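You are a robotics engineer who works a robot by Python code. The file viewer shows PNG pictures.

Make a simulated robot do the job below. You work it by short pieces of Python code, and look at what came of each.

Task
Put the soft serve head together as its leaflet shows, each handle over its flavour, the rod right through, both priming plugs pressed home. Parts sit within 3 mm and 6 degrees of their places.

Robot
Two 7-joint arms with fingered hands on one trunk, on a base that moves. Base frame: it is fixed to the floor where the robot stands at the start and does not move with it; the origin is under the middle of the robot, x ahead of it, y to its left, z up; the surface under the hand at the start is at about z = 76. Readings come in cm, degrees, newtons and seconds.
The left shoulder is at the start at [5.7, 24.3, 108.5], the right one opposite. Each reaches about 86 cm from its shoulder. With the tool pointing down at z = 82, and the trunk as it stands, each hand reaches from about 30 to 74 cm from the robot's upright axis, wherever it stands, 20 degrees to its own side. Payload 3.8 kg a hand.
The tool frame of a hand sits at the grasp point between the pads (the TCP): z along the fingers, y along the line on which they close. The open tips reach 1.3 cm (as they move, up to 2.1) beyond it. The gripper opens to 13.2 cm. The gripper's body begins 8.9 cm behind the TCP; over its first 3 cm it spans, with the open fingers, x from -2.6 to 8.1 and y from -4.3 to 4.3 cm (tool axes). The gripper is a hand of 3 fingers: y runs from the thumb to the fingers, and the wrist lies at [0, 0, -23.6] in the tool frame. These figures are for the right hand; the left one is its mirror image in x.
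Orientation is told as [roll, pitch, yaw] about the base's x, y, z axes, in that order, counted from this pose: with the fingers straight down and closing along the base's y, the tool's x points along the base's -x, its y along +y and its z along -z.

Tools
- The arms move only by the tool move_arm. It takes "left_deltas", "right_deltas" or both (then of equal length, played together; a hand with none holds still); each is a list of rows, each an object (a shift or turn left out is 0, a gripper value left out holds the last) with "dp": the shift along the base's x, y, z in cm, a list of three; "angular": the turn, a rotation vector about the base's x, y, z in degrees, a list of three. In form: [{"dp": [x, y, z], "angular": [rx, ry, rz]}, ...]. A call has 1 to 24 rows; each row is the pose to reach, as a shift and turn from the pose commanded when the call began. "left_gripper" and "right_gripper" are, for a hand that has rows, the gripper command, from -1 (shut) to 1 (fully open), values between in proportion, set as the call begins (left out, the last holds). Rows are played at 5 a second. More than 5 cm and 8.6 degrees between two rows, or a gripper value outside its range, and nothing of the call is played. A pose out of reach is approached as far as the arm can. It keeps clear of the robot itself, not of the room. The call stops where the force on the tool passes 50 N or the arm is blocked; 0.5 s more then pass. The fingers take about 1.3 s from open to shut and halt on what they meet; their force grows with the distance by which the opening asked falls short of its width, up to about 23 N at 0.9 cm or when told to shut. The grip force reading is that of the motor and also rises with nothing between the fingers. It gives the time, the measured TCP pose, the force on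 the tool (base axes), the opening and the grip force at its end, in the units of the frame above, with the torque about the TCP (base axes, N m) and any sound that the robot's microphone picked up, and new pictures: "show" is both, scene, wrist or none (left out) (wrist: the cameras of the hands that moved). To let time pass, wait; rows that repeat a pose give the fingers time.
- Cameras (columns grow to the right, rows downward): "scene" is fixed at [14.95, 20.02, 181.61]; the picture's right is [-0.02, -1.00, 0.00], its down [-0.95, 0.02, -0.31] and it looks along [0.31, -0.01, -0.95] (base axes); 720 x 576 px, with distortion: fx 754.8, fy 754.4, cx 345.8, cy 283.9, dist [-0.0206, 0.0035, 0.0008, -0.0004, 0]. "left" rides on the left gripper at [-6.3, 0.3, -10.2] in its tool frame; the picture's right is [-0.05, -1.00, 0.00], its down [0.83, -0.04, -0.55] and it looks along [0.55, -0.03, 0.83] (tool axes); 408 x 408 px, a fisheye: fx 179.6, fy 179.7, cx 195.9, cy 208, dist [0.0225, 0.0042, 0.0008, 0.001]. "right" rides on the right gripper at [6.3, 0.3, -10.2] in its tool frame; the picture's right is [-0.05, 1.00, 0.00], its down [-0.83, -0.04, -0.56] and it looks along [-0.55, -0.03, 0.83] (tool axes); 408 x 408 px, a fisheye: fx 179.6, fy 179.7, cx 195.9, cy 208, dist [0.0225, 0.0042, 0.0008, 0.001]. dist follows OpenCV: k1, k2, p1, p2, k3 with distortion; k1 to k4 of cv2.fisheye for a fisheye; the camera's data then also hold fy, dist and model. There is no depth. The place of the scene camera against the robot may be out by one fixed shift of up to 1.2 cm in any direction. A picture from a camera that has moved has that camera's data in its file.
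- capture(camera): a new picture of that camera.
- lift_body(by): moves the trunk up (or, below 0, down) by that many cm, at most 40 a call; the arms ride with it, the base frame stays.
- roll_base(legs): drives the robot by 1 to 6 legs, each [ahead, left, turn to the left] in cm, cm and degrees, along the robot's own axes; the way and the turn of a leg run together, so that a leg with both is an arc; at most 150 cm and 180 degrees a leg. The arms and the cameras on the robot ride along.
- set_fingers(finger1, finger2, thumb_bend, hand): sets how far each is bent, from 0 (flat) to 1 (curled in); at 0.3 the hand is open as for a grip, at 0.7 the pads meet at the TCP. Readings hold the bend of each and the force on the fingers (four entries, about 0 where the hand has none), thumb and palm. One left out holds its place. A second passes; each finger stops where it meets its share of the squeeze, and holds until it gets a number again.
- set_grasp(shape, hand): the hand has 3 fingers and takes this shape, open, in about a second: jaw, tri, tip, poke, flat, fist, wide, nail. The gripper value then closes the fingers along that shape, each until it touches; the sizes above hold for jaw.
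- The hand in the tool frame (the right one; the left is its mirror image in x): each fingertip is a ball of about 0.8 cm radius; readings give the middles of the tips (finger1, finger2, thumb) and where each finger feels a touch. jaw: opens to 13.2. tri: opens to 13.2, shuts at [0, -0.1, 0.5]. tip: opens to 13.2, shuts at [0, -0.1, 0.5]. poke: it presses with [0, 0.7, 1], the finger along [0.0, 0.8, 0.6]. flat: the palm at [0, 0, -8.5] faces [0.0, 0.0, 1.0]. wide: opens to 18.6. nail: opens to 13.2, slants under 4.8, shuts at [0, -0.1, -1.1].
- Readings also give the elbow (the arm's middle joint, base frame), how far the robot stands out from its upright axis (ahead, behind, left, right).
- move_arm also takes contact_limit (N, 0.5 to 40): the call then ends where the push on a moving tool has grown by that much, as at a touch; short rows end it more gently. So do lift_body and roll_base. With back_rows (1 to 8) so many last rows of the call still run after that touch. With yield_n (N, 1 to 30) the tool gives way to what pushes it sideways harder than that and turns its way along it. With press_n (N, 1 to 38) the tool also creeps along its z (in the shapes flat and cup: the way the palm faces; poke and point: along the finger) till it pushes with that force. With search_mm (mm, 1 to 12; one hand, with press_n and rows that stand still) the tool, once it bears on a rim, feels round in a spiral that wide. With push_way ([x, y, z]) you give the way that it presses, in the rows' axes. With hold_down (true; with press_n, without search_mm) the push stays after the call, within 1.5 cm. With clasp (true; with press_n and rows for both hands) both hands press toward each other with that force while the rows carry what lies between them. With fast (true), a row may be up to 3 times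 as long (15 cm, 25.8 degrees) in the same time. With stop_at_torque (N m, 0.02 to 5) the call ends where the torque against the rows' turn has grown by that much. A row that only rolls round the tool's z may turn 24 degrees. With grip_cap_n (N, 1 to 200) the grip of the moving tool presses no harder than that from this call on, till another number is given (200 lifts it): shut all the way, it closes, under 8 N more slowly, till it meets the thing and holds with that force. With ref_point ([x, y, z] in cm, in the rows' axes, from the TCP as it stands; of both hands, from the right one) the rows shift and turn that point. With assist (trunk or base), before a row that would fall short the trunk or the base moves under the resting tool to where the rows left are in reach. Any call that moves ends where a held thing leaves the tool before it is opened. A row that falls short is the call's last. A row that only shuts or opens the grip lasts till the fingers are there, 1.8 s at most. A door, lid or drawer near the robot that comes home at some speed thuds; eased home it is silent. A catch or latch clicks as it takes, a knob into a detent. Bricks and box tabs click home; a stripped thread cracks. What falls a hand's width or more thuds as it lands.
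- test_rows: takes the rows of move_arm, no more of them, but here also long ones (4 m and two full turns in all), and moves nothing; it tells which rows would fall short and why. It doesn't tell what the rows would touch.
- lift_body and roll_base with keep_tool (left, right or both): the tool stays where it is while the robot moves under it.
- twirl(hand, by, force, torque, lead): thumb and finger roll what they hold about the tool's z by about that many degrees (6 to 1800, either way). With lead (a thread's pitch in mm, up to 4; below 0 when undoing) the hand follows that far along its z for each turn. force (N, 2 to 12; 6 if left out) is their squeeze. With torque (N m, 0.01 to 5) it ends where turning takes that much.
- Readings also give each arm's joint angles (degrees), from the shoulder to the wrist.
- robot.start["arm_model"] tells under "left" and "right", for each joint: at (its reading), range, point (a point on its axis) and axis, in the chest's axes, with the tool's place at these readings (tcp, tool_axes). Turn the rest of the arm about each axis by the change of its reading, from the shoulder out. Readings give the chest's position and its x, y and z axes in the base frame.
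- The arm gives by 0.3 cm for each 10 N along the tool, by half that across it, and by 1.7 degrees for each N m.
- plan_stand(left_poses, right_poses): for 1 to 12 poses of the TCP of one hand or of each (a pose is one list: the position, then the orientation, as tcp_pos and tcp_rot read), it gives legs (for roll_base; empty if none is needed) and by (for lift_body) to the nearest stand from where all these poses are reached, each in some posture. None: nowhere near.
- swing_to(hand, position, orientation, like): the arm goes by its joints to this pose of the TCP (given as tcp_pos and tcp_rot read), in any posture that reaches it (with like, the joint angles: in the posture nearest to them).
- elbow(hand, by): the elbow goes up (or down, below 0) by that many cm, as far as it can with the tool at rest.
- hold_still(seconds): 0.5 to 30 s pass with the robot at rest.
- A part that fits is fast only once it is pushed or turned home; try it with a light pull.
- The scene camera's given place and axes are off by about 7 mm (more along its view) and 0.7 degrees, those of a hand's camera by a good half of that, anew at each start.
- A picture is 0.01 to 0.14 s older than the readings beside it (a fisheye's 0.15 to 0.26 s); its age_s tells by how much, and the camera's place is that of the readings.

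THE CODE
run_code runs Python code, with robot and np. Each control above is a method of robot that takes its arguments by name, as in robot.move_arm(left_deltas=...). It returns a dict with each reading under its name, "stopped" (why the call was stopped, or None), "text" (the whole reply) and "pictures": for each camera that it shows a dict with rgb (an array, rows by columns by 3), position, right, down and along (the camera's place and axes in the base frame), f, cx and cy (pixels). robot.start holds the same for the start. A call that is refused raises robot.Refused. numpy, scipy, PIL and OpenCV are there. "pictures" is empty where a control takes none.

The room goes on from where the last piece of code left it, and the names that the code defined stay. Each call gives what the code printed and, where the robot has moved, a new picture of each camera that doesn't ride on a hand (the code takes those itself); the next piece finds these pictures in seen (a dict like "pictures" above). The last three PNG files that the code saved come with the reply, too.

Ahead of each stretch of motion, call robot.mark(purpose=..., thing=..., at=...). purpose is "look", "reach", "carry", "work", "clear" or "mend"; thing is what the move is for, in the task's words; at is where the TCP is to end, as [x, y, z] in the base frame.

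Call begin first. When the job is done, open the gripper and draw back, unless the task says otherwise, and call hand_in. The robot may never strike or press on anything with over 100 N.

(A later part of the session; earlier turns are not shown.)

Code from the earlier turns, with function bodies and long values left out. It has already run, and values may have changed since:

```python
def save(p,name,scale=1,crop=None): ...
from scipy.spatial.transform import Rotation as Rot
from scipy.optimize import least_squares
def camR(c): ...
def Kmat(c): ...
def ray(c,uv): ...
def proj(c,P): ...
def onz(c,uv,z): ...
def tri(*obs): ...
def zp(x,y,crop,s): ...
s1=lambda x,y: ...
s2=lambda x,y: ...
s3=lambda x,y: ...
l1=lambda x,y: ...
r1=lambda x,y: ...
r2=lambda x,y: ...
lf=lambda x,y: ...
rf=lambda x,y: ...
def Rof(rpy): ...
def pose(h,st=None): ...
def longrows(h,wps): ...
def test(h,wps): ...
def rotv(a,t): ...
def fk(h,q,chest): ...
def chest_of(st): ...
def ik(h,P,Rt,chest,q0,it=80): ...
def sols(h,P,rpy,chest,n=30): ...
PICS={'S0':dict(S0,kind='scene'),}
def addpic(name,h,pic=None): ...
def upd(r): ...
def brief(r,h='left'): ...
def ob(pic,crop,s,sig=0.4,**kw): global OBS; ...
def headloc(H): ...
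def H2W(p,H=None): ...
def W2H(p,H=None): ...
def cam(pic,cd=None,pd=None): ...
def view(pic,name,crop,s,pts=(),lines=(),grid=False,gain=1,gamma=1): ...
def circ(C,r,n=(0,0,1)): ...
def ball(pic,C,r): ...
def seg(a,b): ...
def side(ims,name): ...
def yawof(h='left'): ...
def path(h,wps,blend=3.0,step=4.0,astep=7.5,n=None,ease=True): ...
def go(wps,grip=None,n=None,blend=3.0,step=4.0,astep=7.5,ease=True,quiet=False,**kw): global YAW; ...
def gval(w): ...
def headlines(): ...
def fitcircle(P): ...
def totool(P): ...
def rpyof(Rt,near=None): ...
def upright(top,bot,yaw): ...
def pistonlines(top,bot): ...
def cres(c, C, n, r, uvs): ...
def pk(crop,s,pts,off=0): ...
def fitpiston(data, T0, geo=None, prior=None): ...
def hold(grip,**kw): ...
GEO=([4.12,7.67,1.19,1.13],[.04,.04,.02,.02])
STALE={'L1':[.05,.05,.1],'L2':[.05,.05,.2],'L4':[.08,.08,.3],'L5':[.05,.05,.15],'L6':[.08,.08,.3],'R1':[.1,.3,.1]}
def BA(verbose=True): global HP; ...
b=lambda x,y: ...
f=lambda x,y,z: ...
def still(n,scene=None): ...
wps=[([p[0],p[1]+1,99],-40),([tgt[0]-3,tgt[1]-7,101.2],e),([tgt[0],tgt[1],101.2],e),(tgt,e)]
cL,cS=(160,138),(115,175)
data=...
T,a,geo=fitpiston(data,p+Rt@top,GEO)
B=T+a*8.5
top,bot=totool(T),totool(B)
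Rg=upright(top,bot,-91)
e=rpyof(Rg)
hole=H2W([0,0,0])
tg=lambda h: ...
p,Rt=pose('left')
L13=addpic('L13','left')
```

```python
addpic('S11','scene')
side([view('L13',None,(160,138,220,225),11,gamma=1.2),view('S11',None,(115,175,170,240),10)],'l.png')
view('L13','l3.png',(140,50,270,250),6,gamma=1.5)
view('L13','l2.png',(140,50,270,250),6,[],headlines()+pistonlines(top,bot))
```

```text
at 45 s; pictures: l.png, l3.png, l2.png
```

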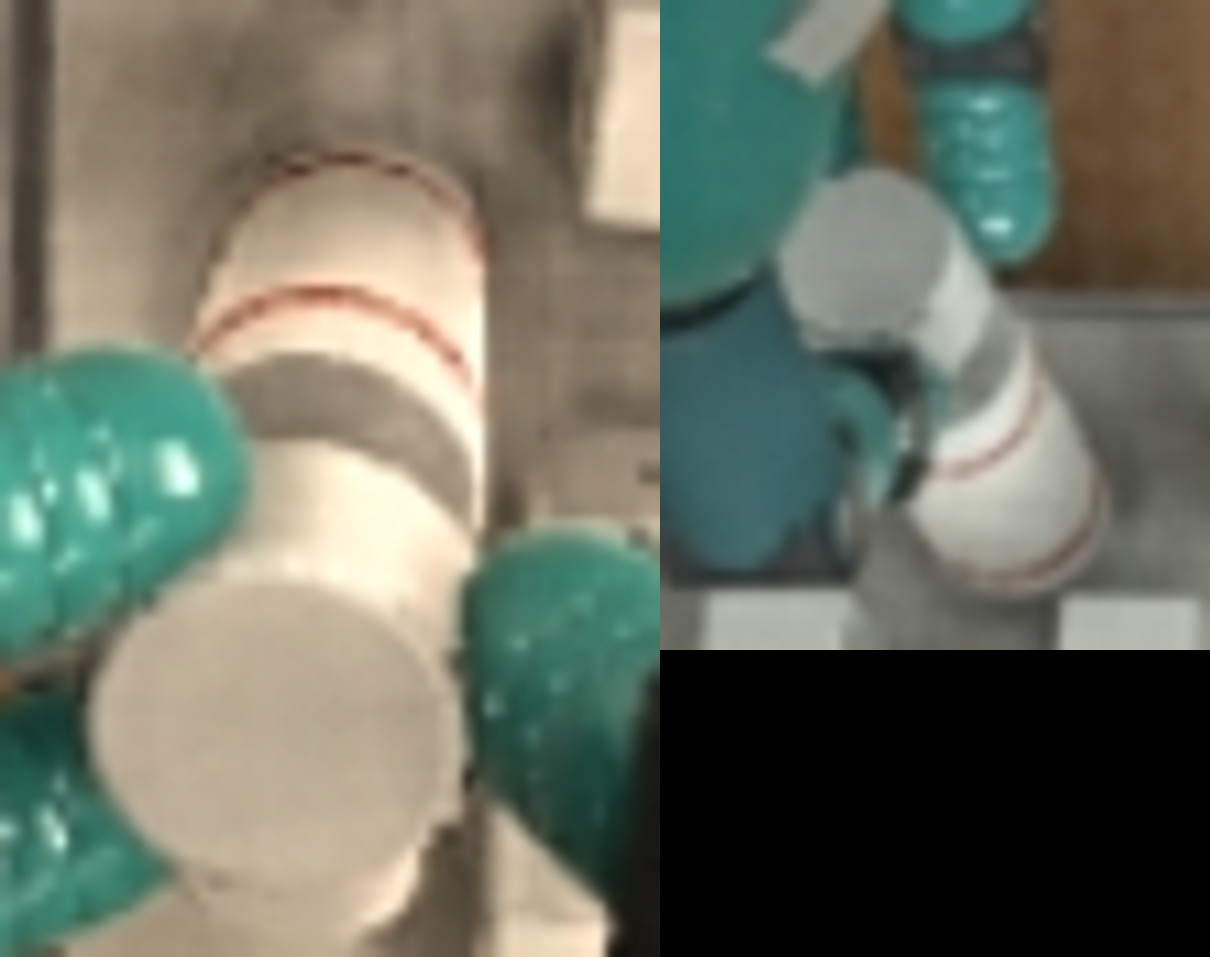

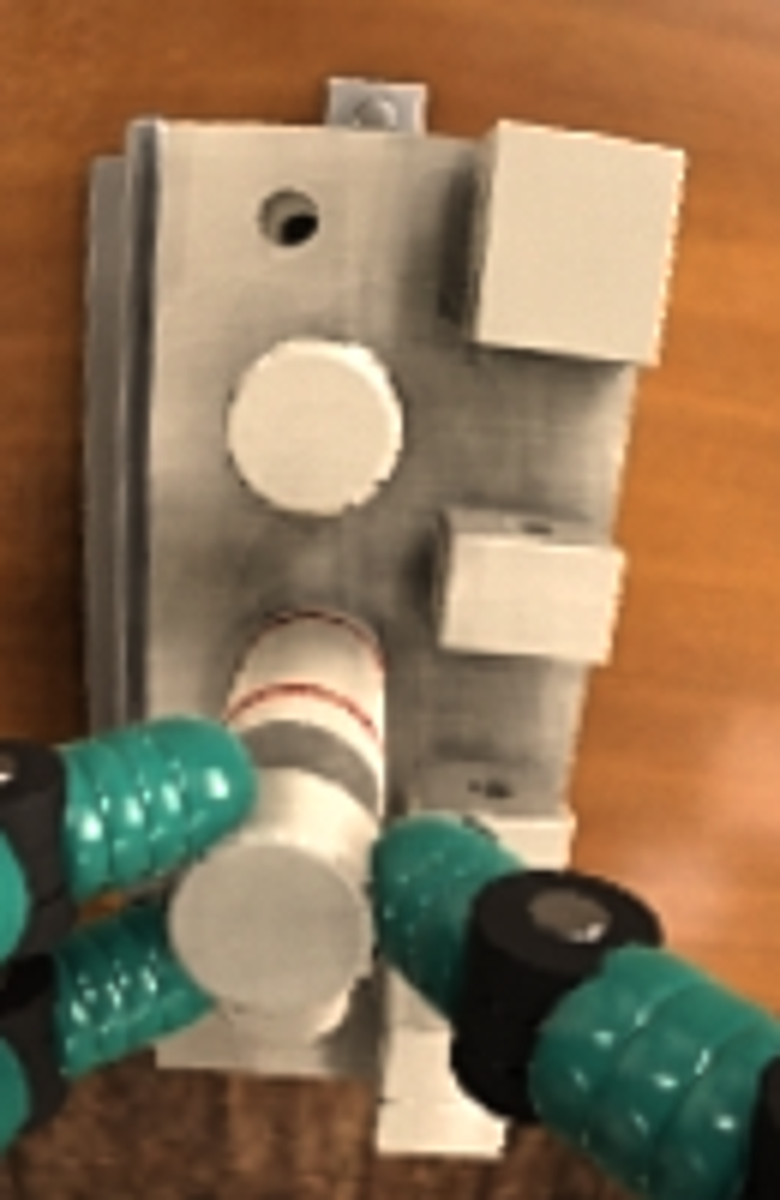

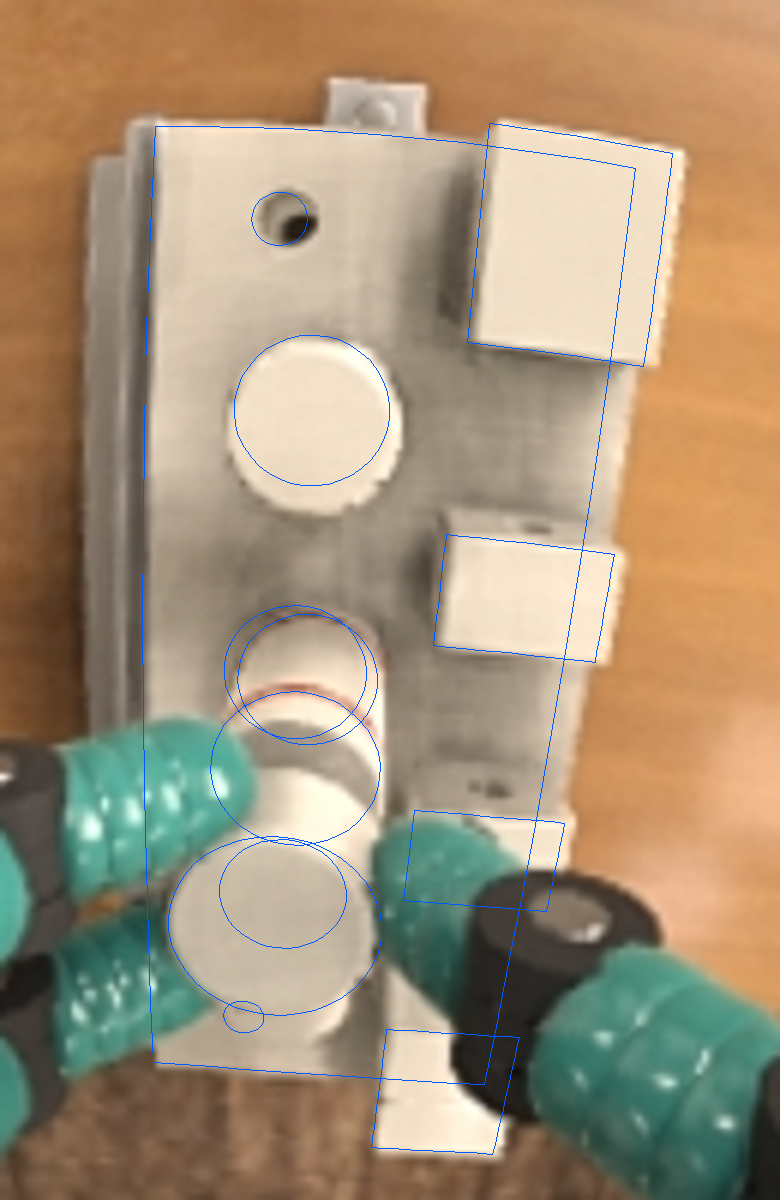

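```python
import inspect
ob('L13',(140,50),6,pr=(288,217),TBR=(166,124),l3BR=(500,120),l3FR=(686,150),l3BL=(477,342),l3FL=(657,363),l2BL=(443,646),l2FL=(607,661),l2FR=(624,550),l0BL=(378,1152),l0FL=(503,1155),r1R=(491,789),TBL=(159,1064),l1FR=(573,819),plateBR=(92,158))
class DD(dict):
    def get(s,k,d=None): return np.maximum(dict.get(s,k,[0,0,0]),.08)
STALE=DD(STALE)
BA()
cL,cS=(160,138),(115,175)
data=[('L13','r1',pk(cL,11,[(260,190),(300,166),(350,157),(400,172),(445,207)])),
('L13','r2',pk(cL,11,[(200,345),(235,314),(280,296),(325,291),(375,301),(420,328),(458,362)])),
('L13','top',pk(cL,11,[(90,725),(113,655),(190,598),(285,580),(385,612),(445,680),(458,745),(420,830),(295,893),(200,872),(122,810)])),
('S11','r1',pk(cS,10,[(965,572),(1005,582),(1050,565),(1080,535),(1093,497)],660)),
('S11','r2',pk(cS,10,[(945,471),(985,461),(1020,432),(1038,392)],660)),
('S11','top',pk(cS,10,[(780,255),(810,195),(870,168),(930,195),(948,245),(925,305),(865,335),(805,315)],660))]
p,Rt=pose('left');T,a,geo=fitpiston(data,p+Rt@top,GEO)
B=T+a*8.4;print('bottom in head',W2H(B),'top in head',W2H(T),'tool',totool(T),totool(B))
```

```text
{'x': 53.64, 'y': 45.36, 'z': 87.82, 'yaw': -2.06, 's': 4.6, 'up': 0.7, 'vp': 7.7, 'ub': 2.7, 'hw': 9.17, 'uf': -4.69, 'ul': -2.15, 'hl': 2.17, 'g': 1.42, 'ur': -3.42, 'hr': 1.11} sd [0.05 0.05 0.15 0.1 ]
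[ 0.17  0.26  0.21 -0.16 -0.2   0.06] [0.05 0.09 0.12 0.1  0.08 0.09] [-0.13  0.03  0.66 -0.24  0.06 -0.59]
rms 0.3368666181757298 [('L0', 'l0FR', [-1.3, -0.9]), ('L1', 'l0FR', [-0.1, -1.5]), ('L1', 'l1FR', [-1.1, -0.2]), ('L1', 'plug2', [1.1, 0.1]), ('L3', 'b1FR', [1.4, -0.0]), ('R0', 'pA', [0.3, 1.1]), ('R0', 'plug1', [-0.4, 1.0]), ('S2', 'pA2', [1.1, -0.1])]
{'pA': [43.18, 43.89, 84.62], 'tabc': [33.76, 61.63, 75.6], 'trayBL': [64.46, 28.93, 76.7], 'trayFL': [57.08, 29.14, 76.6], 'rodtip': [62.11, 29.82, 78.61], 'plateFR': [46.95, 35.7, 76.53], 'plug1': [55.16, 17.78, 80.45], 'plug2': [54.87, 11.79, 80.51], 'knob': [61.46, 12.02, 78.59], 'pC': [34.81, -9.81, 84.61], 'brown': [54.9, 3.27, 83.85], 'red': [43.47, -3.92, 84.43], 'yel': [42.2, 2.8, 84.48], 'pA2': [43.08, 43.72, 84.58], 'plateBR': [59.72, 35.24, 76.72], 'trayBR': [63.77, 8.91, 76.57], 'pB': [65.44, 35.29, 84.72], 'pumpFL': [46.58, -8.47, 86.3]}
{'L0': [-0.08, 0.08, 0.01], 'L1': [-0.02, -0.01, 0.06], 'L10': [0.03, -0.09, 0.0], 'L12': [-0.03, -0.0, 0.01], 'L13': [0.08, 0.04, -0.06], 'L2': [0.1, -0.0, 0.05], 'L3': [0.18, 0.01, -0.04], 'L4': [-0.08, -0.01, 0.02], 'L5': [-0.05, -0.04, -0.08], 'L6': [-0.05, -0.02, 0.26], 'L8b': [-0.01, -0.01, 0.03], 'R0': [-0.06, 0.03, -0.02], 'R1': [0.02, 0.27, 0.04]}
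top [53.6  45.25 96.18] tilt [-0.68  0.37] geo [4.17 7.67 1.21 1.07] rms px 0.37144271695660397 sd [0.01 0.02 0.03 0.   0.   0.03 0.04 0.01 0.01]
bottom in head [-0.14 -0.06 -0.03] top in head [-0.04 -0.11  8.37] tool [ 0.42  0.53 -0.53] [0.4  0.32 7.87]
at 45 s; pictures: none, as the robot has not moved
```

```python
def rows_(l): return [{'dp':[float(v) for v in d]} for d in l]
d=[.14,.07]
rows=rows_([[*d,.1],[*d,-.2],[*d,-.7]]+[[*d,z] for z in np.arange(-1.5,-5.8,-.7)])
r=upd(robot.move_arm(left_deltas=rows,contact_limit=6));brief(r)
top,bot=totool(T),totool(B) if False else bot
p,Rt=pose('left');print('tcp in head',W2H(p))
L14=addpic('L14','left');save(L14,'l.png',2.5)
```

```text
stopped stopped in row 10 (left hand): the force on the tool changed by as much as was asked; the commanded pose now lies on the row's line, as far along as the tool got | t 48.4
  tcp_pos [53.3, 44.97, 90.56]
  tcp_rot [0.8, 0.5, -90.8]
  wrist_force [-0.3, -0.4, 1.5]
  torque [-0.01, 0.01, 0.0]
  grip_width 1.39
  gripper_force 23.0
  finger forces [9.8, 17.1, 0.0, 0.1, 23.2, 0.1]
  fingertips [[-1.21, 1.41, 0.53], [1.19, 1.79, 0.58], [0.05, -1.26, 0.37]]
  joint angles [88.9, 88.2, -59.9, 84.6, -84.2, 90.2, -161.8]
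  > left_touch: [[-0.67, 1.19, 0.52], [0.85, 1.37, 0.48], [0.09, -0.78, 0.5]]
  > left joints allow a turn about the tool's z of: [10.0, -330.0]
  > stopped in row 10 (left hand): the force on the tool changed by as much as was asked; the commanded pose now lies on the row's line, as far along as the tool got
tcp in head [-0.33 -0.4   2.74]
at 48 s; pictures: scene, l.png
```

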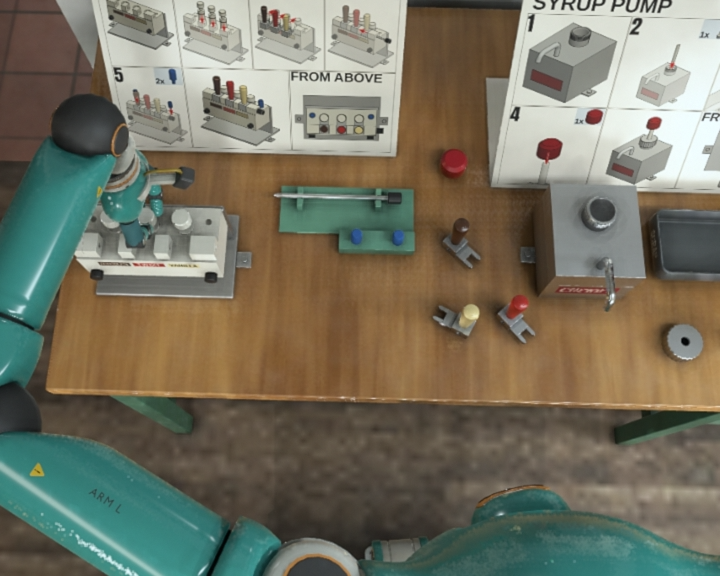

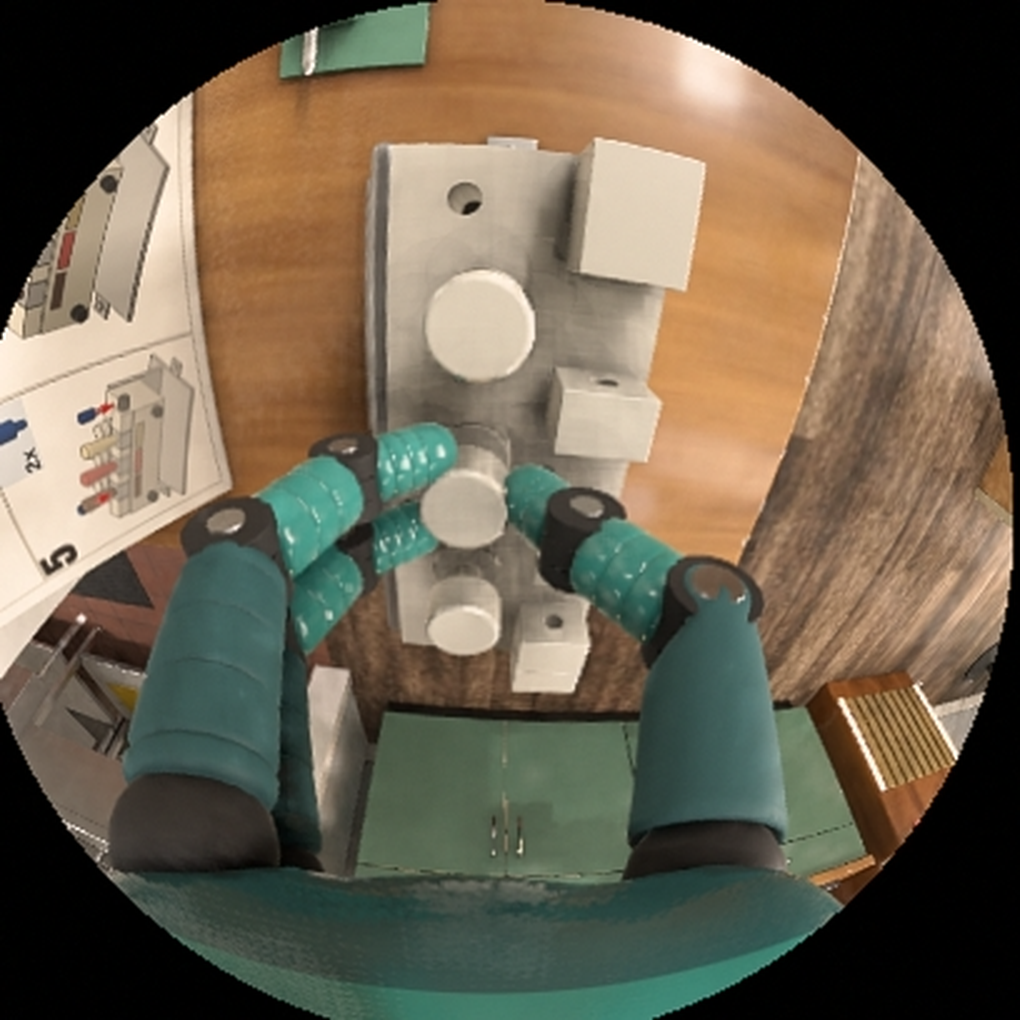

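```python
side([view('L11',None,(35,110,150,200),10)],'l.png');view('S1','s.png',(425,285,545,350),10);view('S1','s2.png',(435,210,490,275),12)
```

```text
at 48 s; pictures: l.png, s.png, s2.png
```

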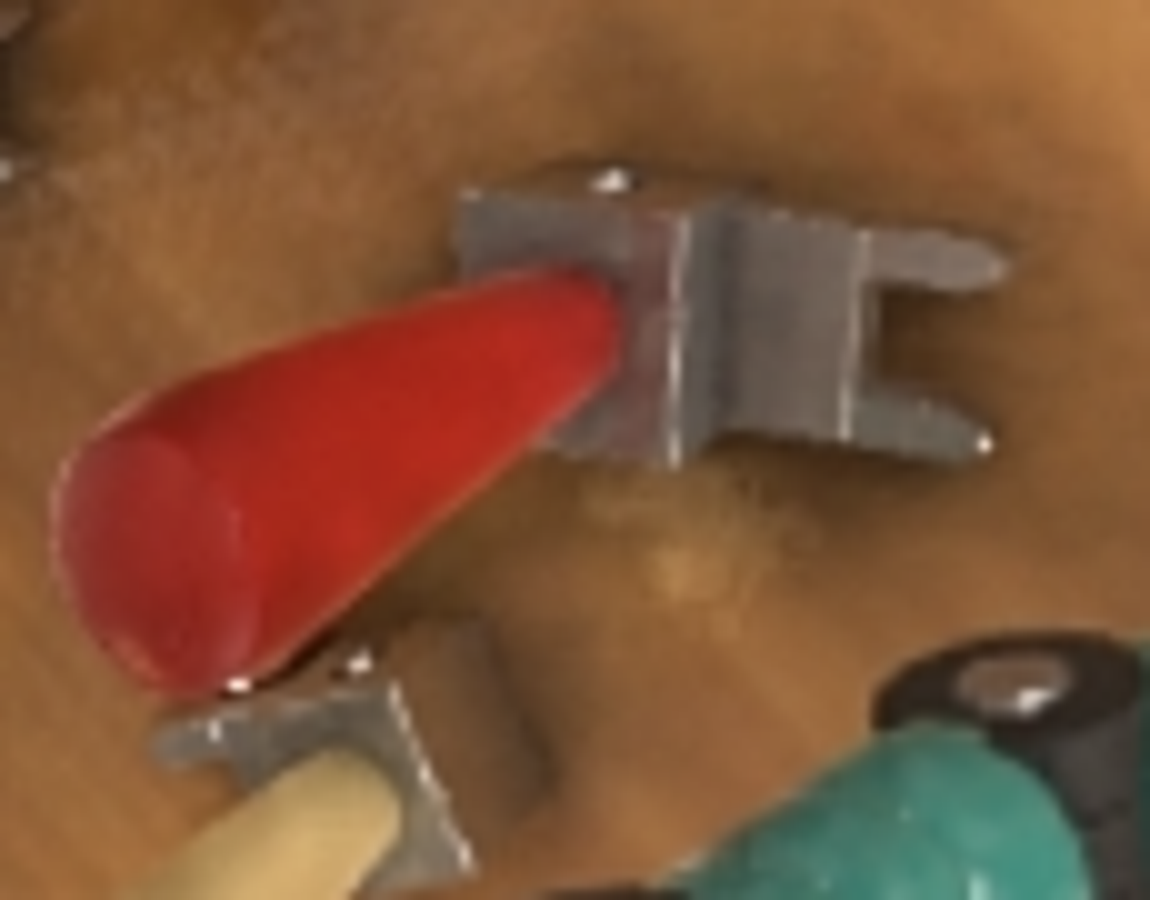

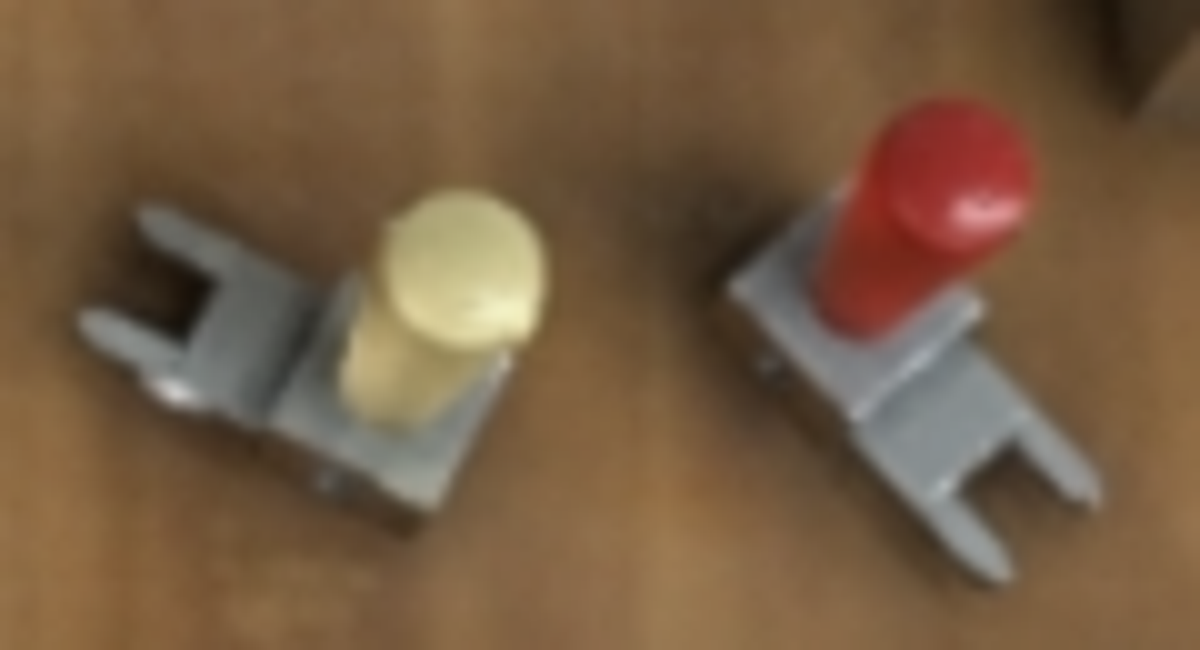

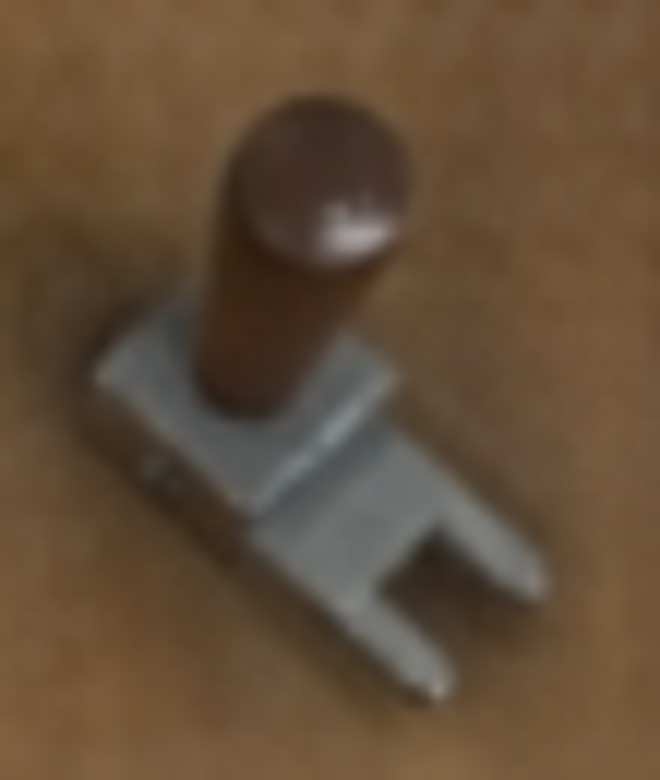

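```python
HG=dict(lb=1.27,lf=1.27,wb=1.33,hb=2.15,hf=1.4,ds=2.8,wp=1.15,ws=.6,dt=4.3,wt=.9,htp=1.2,ht=8.2,hh=1.1)
def hloc(G):
    M={'top':(0,0,G['ht'])}
    for n,s in(('L',1),('R',-1)):
        M.update({'B'+n:(-G['lb'],s*G['wb'],G['hb']),'F'+n:(G['lf'],s*G['wb'],G['hb']),'P'+n:(G['ds'],s*G['wp'],G['hf']),'S'+n:(G['ds'],s*G['ws'],G['hf']),'T'+n:(G['dt'],s*G['wt'],G['htp']),'H'+n:(0,s*G['wb'],G['hh']),'b'+n:(-G['lb'],s*G['wb'],0),'f'+n:(G['lf'],s*G['wb'],0)})
    return M
HO=[] # (instance, pic, name, uv)
def hob(inst,pic,crop,s,off=0,**kw):
    global HO
    HO=[o for o in HO if not(o[0]==inst and o[1]==pic and o[2] in kw)]
    for n,(x,y) in kw.items(): HO.append((inst,pic,n,zp(x-off,y,crop,s)))
hob('red','L11',(35,110),10,BL=(462,192),FL=(690,213),FR=(675,467),PL=(868,236),PR=(846,436),TL=(1008,268),TR=(992,445),top=(150,560),HL=(612,180))
hob('red','L10',(50,100),9,BL=(393,218),FL=(578,230),FR=(563,428),PL=(710,252),PR=(697,410),TL=(829,281),TR=(813,410),top=(187,465),HL=(515,206))
hob('red','S1',(425,285),10,BR=(731,290),FR=(855,418),FL=(982,308),TL=(1100,503),TR=(1005,582),top=(962,172),HR=(772,368),SR=(955,490),SL=(1015,433))
hob('yel','S1',(425,285),10,BL=(432,510),FL=(272,418),TL=(80,320),TR=(140,210),top=(468,265),HL=(330,483),bL=(412,537))
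hob('yel','L11',(35,110),10,BR=(392,683),BL=(472,872))
hob('yel','L10',(50,100),9,BR=(312,603),BL=(376,768))
hob('brown','S1',(435,210),12,BR=(95,377),FR=(255,510),FL=(397,380),TL=(548,592),TR=(440,697),top=(325,178),HR=(162,475))
HI={'red':np.array([43.5,-3.9,76.1,0,0,-145.]),'yel':np.array([42.2,2.8,76.1,0,0,65.]),'brown':np.array([54.9,3.3,76.1,0,0,-140.])}
FLAT={'red':(76.15,.15),'yel':(76.15,.15),'brown':(76.15,.15)}
def hR(x): return Rot.from_rotvec(np.radians([x[3],x[4],0])).as_matrix()@rotv([0,0,1],np.radians(x[5]))
def hW(x,p): return x[:3]+np.array(p,float)@hR(x).T
HG0=dict(HG)
def fith(insts=None,geo=True):
    global HG
    insts=insts or list(HI);keys=list(HG) if geo else [];ob_=[o for o in HO if o[0] in insts];cams={p:cam(p) for p in {o[1] for o in ob_}}
    def un(x):
        G=dict(HG);G.update(zip(keys,x[:len(keys)]));return G,dict(zip(insts,x[len(keys):].reshape(-1,6)))
    def res(x):
        G,I=un(x);M=hloc(G);o=[(proj(cams[p],hW(I[i],M[n]))-uv)/.4 for i,p,n,uv in ob_]
        o.append(np.array([(G[k]-HG0[k])/.3 for k in keys]))
        for i in insts:
            if i in FLAT: o.append(np.array([(I[i][2]-FLAT[i][0])/FLAT[i][1],I[i][3]/.05,I[i][4]/.05]))
        return np.concatenate(o)
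    r=least_squares(res,np.r_[[HG[k] for k in keys],np.concatenate([HI[i] for i in insts])],loss='soft_l1',f_scale=2);G,I=un(r.x);HG={k:float(v) for k,v in G.items()};HI.update(I)
    sd=np.sqrt(np.diag(np.linalg.pinv(r.jac.T@r.jac)))
    if geo: print({k:(round(HG[k],2),round(float(s),2)) for k,s in zip(keys,sd)})
    for j,i in enumerate(insts): print(i,HI[i],'sd',sd[len(keys)+6*j:len(keys)+6*j+6])
    e=r.fun[:2*len(ob_)].reshape(-1,2)*.4;print('rms',np.sqrt((e**2).mean()),[(o[:3],ee.round(1).tolist()) for o,ee in zip(ob_,e) if np.abs(ee).max()>1])
fith()
```

```text
{'lb': (1.26, 0.03), 'lf': (1.31, 0.03), 'wb': (1.28, 0.01), 'hb': (2.18, 0.09), 'hf': (1.31, 0.11), 'ds': (2.85, 0.04), 'wp': (1.05, 0.02), 'ws': (0.62, 0.04), 'dt': (4.33, 0.03), 'wt': (0.92, 0.02), 'htp': (1.11, 0.1), 'ht': (8.45, 0.09), 'hh': (1.19, 0.11)}
red [  43.45   -3.83   76.25    0.01   -0.   -140.48] sd [0.02 0.02 0.09 0.05 0.05 0.29]
yel [42.15  2.81 76.27  0.    0.   60.13] sd [0.02 0.03 0.09 0.05 0.05 0.48]
brown [  54.62    3.34   76.16    0.      0.   -136.01] sd [0.07 0.04 0.15 0.05 0.05 0.67]
rms 0.31599925182166994 [(('yel', 'S1', 'HL'), [1.2, -0.1])]
at 48 s; pictures: none, as the robot has not moved
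```

```python
p,_=pose('left')
def hgrasp(i,dz=0):
    x=HI[i];yaw=x[5]+90;return hW(x,[0,0,HG['ht']])-Rof([0,0,yaw])@[0.05,.38,-.8]+[0,0,dz],yaw
g,yaw=hgrasp('red',3.9);print(g,yaw)
wps=[([p[0],p[1],96],[0,0,-88]),([g[0],g[1],95],yaw),(g,yaw)]
rows,Q=path('left',wps,blend=5,step=4.3);print(len(rows),robot.test_rows(left_deltas=rows)['text'])
robot.mark(purpose='clear',thing='piston in the middle bore',at=[float(p[0]),float(p[1]),95])
hold(gval(4.4))
robot.mark(purpose='reach',thing='red handle',at=[float(v) for v in hgrasp('red')[0]])
r=go(wps,blend=5,step=4.3,grip=gval(4.6))
still('L15','S12')
def hlines(x):
    M=hloc(HG);W=lambda n:hW(x,M[n]);ln=[seg(W(a),W(b)) for a,b in[('BL','FL'),('FL','FR'),('FR','BR'),('BR','BL'),('PL','PR'),('PL','TL'),('SL','TL'),('PR','TR'),('SR','TR'),('BL','bL'),('FL','fL'),('bL','fL')]]
    return ln+[circ(W('top'),.85,hR(x)[:,2])]
view('L15','l.png',(150,110,270,230),9,[],hlines(HI['red']));view('L15','l2.png',(150,110,270,230),9);view('S12','s.png',(60,190,250,300),6,[],[circ(H2W([0,v,3.25]),1.13) for v in(4.6,0,-4.6)])
```

```text
[43.18 -4.11 87.8 ] -50.47826490233538
16 every row is in reach
left fingertips at the last pose, as now bent (base frame): [[45.1, -4.2, 87.2], [43.9, -2.0, 87.2], [42.2, -4.9, 87.3]]
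stopped None | t 53.2
  tcp_pos [43.22, -4.14, 87.72]
  tcp_rot [0.3, 0.1, -50.7]
  wrist_force [0.1, 0.3, -0.3]
  torque [0.0, -0.02, -0.02]
  grip_width 4.65
  gripper_force 0.0
  finger forces [0.0, 0.0, 0.0, 0.0, 0.0, 0.0]
  fingertips [[-1.28, 3.08, 0.51], [1.13, 3.08, 0.5], [0.01, -3.15, 0.39]]
  joint angles [110.5, 32.7, -70.9, 99.5, -90.3, 92.9, -50.1]
  > left joints allow a turn about the tool's z of: [120.0, -220.0]
at 54 s; pictures: scene, l.png, l2.png, s.png
```

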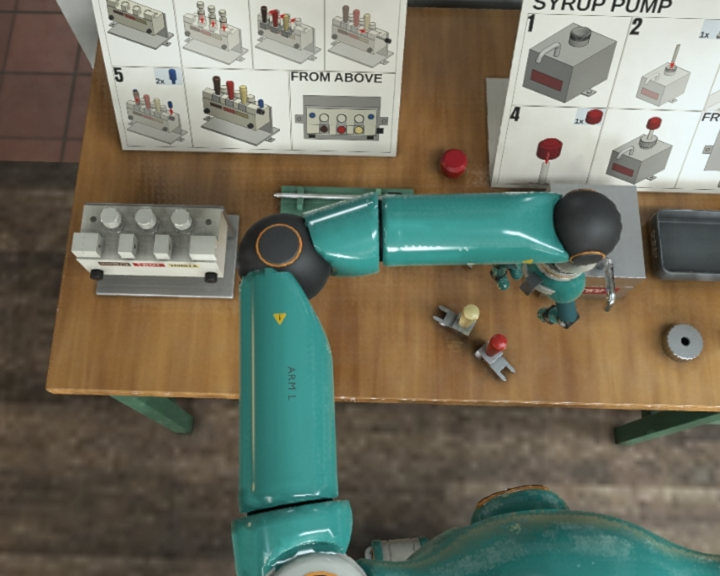

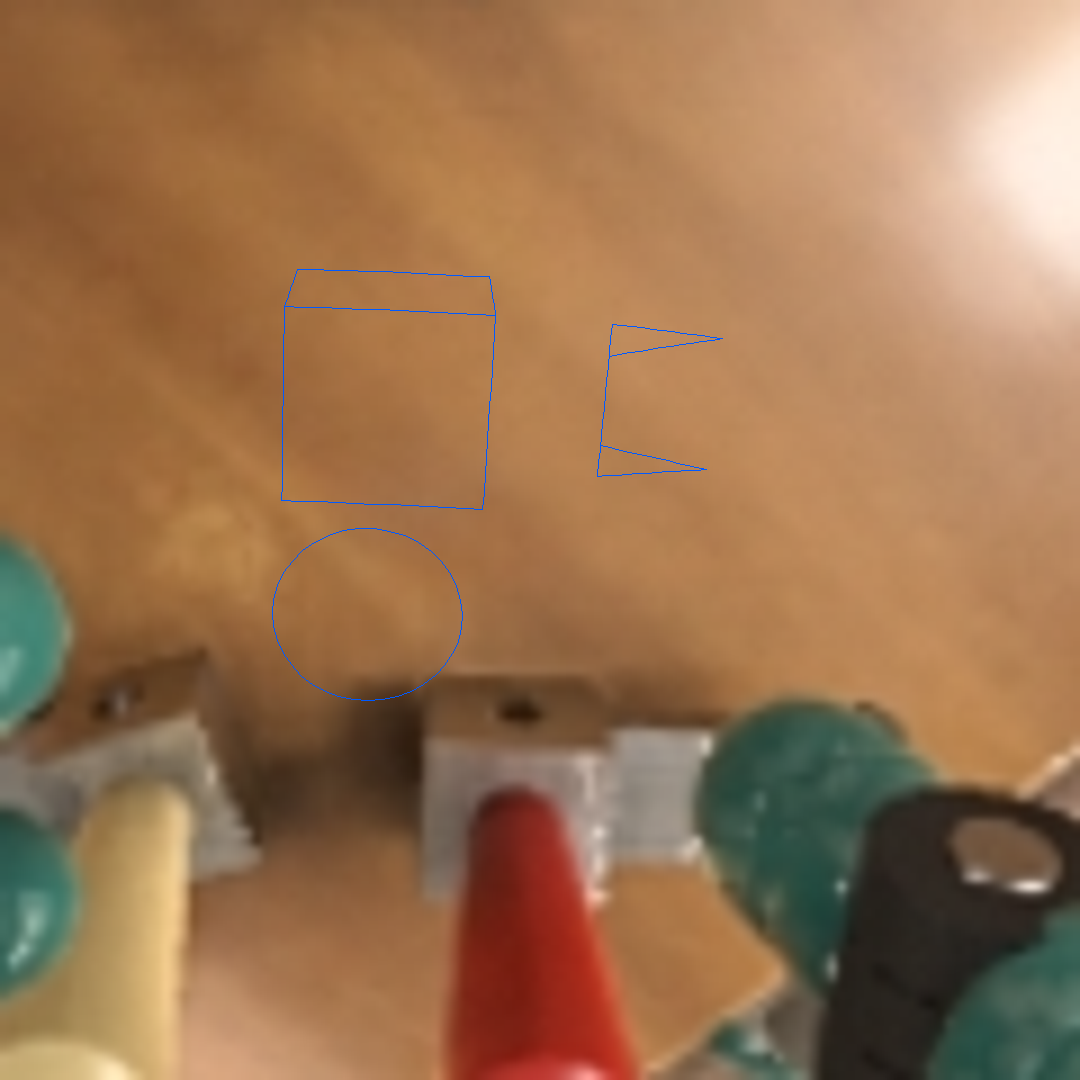

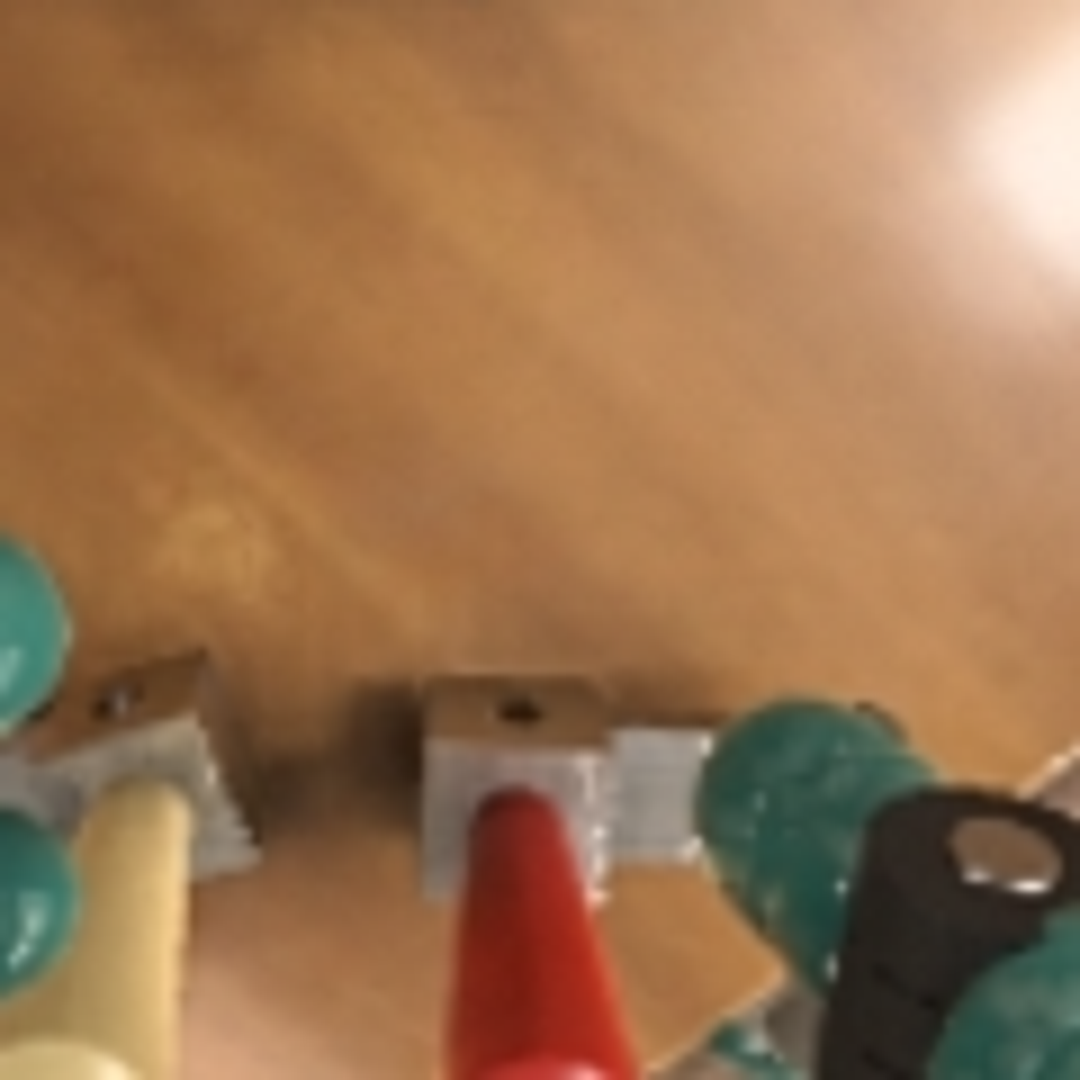

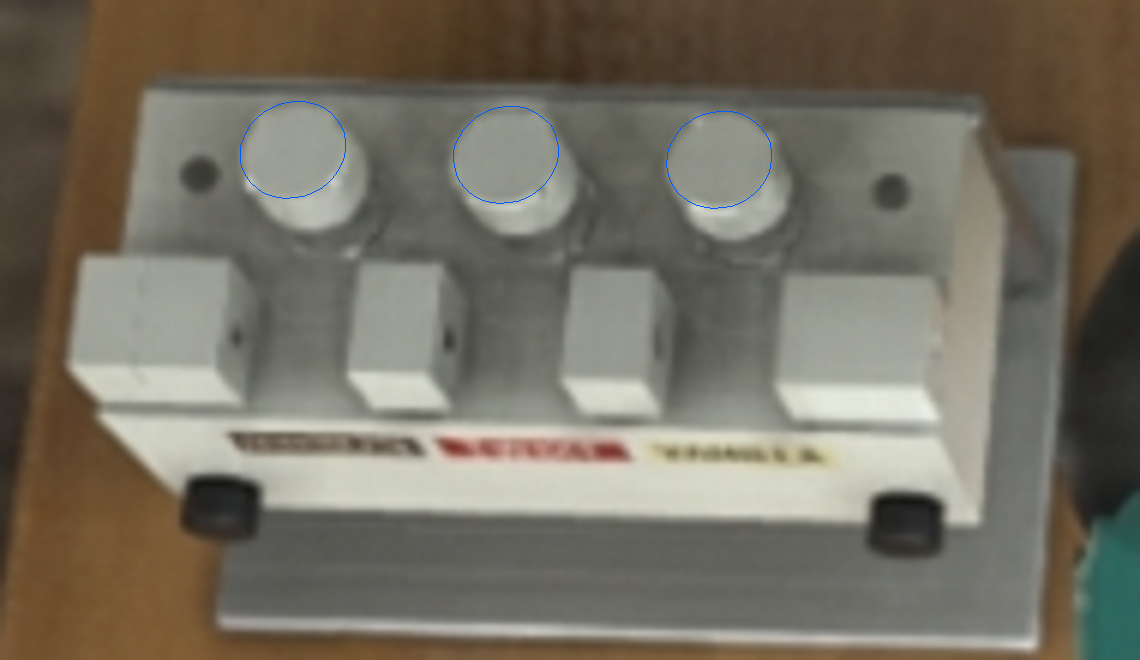

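```python
c=robot.capture(camera='scene')['pictures']['scene'];addpic('S12','scene',c)
view('S12','s.png',(425,295,535,390),10);view('L15','l.png',(130,170,250,280),9);save(PICS['L15'],'l2.png',2.5)
```

```text
at 54 s; pictures: s.png, l.png, l2.png
```

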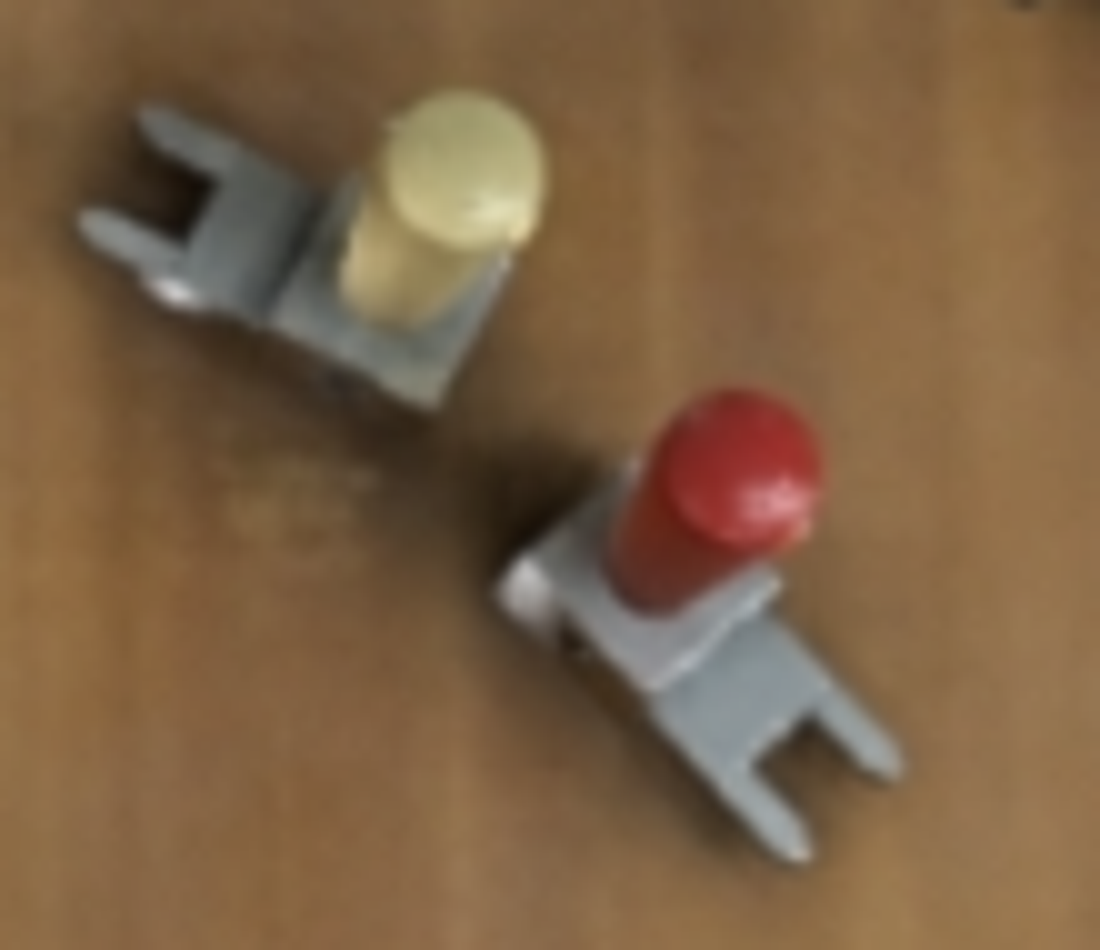

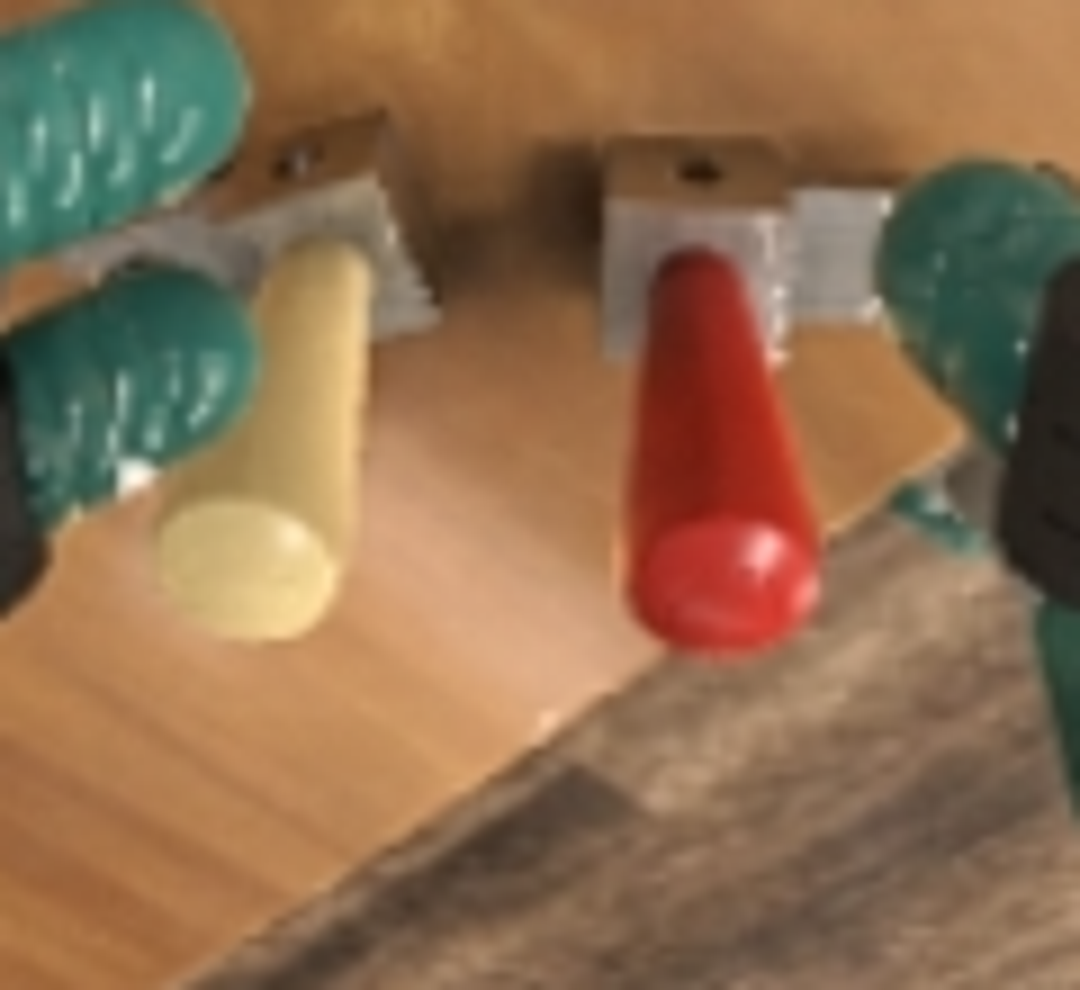

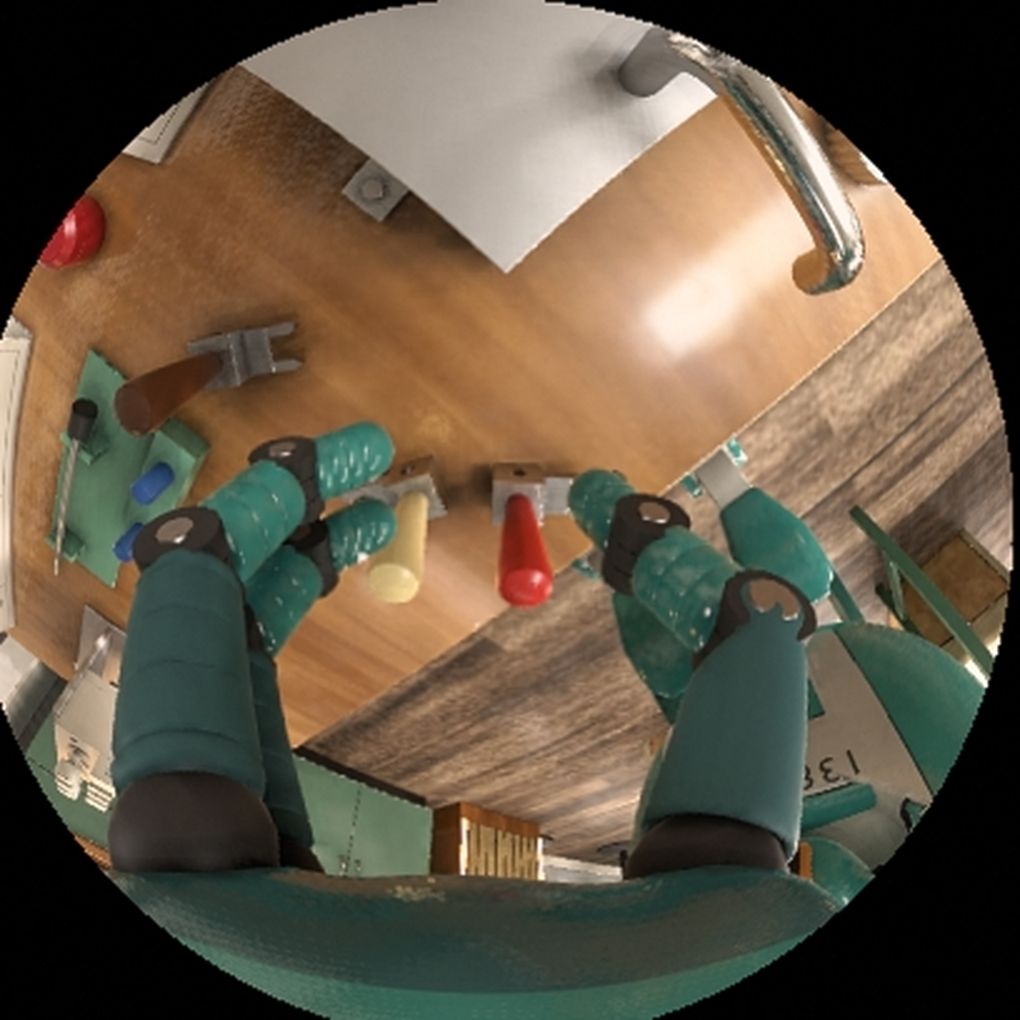

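```python
hob('red2','L15',(130,170),9,BL=(604,200),FL=(790,212),FR=(785,362),BR=(606,357),top=(724,592),HL=(698,171),bL=(610,138),fL=(778,140),PL=(893,192),PR=(880,318))
hob('red2','S12',(425,295),10,FR=(655,688),FL=(780,582),TL=(900,772),TR=(805,862),top=(745,465),SR=(752,765),SL=(815,705))
hob('yel','L15',(130,170),9,BR=(376,174),BL=(440,319),top=(248,574),HR=(297,162),bR=(387,112))
ob('L15',(0,0),2.5,.6,pumpFL=(507,272))
HI['red2']=np.array([38.3,-1,76.2,0,0,-140.]);FLAT['red2']=FLAT['red']
fith()
view('L15','l.png',(30,115,135,215),10)
```

```text
{'lb': (1.28, 0.02), 'lf': (1.29, 0.02), 'wb': (1.27, 0.01), 'hb': (2.11, 0.06), 'hf': (1.25, 0.07), 'ds': (2.84, 0.02), 'wp': (1.05, 0.02), 'ws': (0.62, 0.03), 'dt': (4.31, 0.02), 'wt': (0.92, 0.02), 'htp': (1.03, 0.08), 'ht': (8.44, 0.07), 'hh': (1.12, 0.08)}
red [  43.44   -3.84   76.3     0.02   -0.   -140.55] sd [0.02 0.02 0.07 0.05 0.05 0.29]
yel [42.13  2.83 76.39  0.01 -0.01 60.06] sd [0.02 0.02 0.07 0.05 0.05 0.44]
brown [  54.63    3.32   76.16    0.      0.   -135.9 ] sd [0.07 0.04 0.15 0.05 0.05 0.66]
red2 [  38.03   -0.55   76.35    0.01   -0.   -139.01] sd [0.02 0.02 0.07 0.05 0.05 0.5 ]
rms 0.34241035597574354 [(('yel', 'S1', 'HL'), [1.2, -0.1]), (('red2', 'S12', 'FR'), [-0.2, 1.2])]
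at 54 s; pictures: l.png
```

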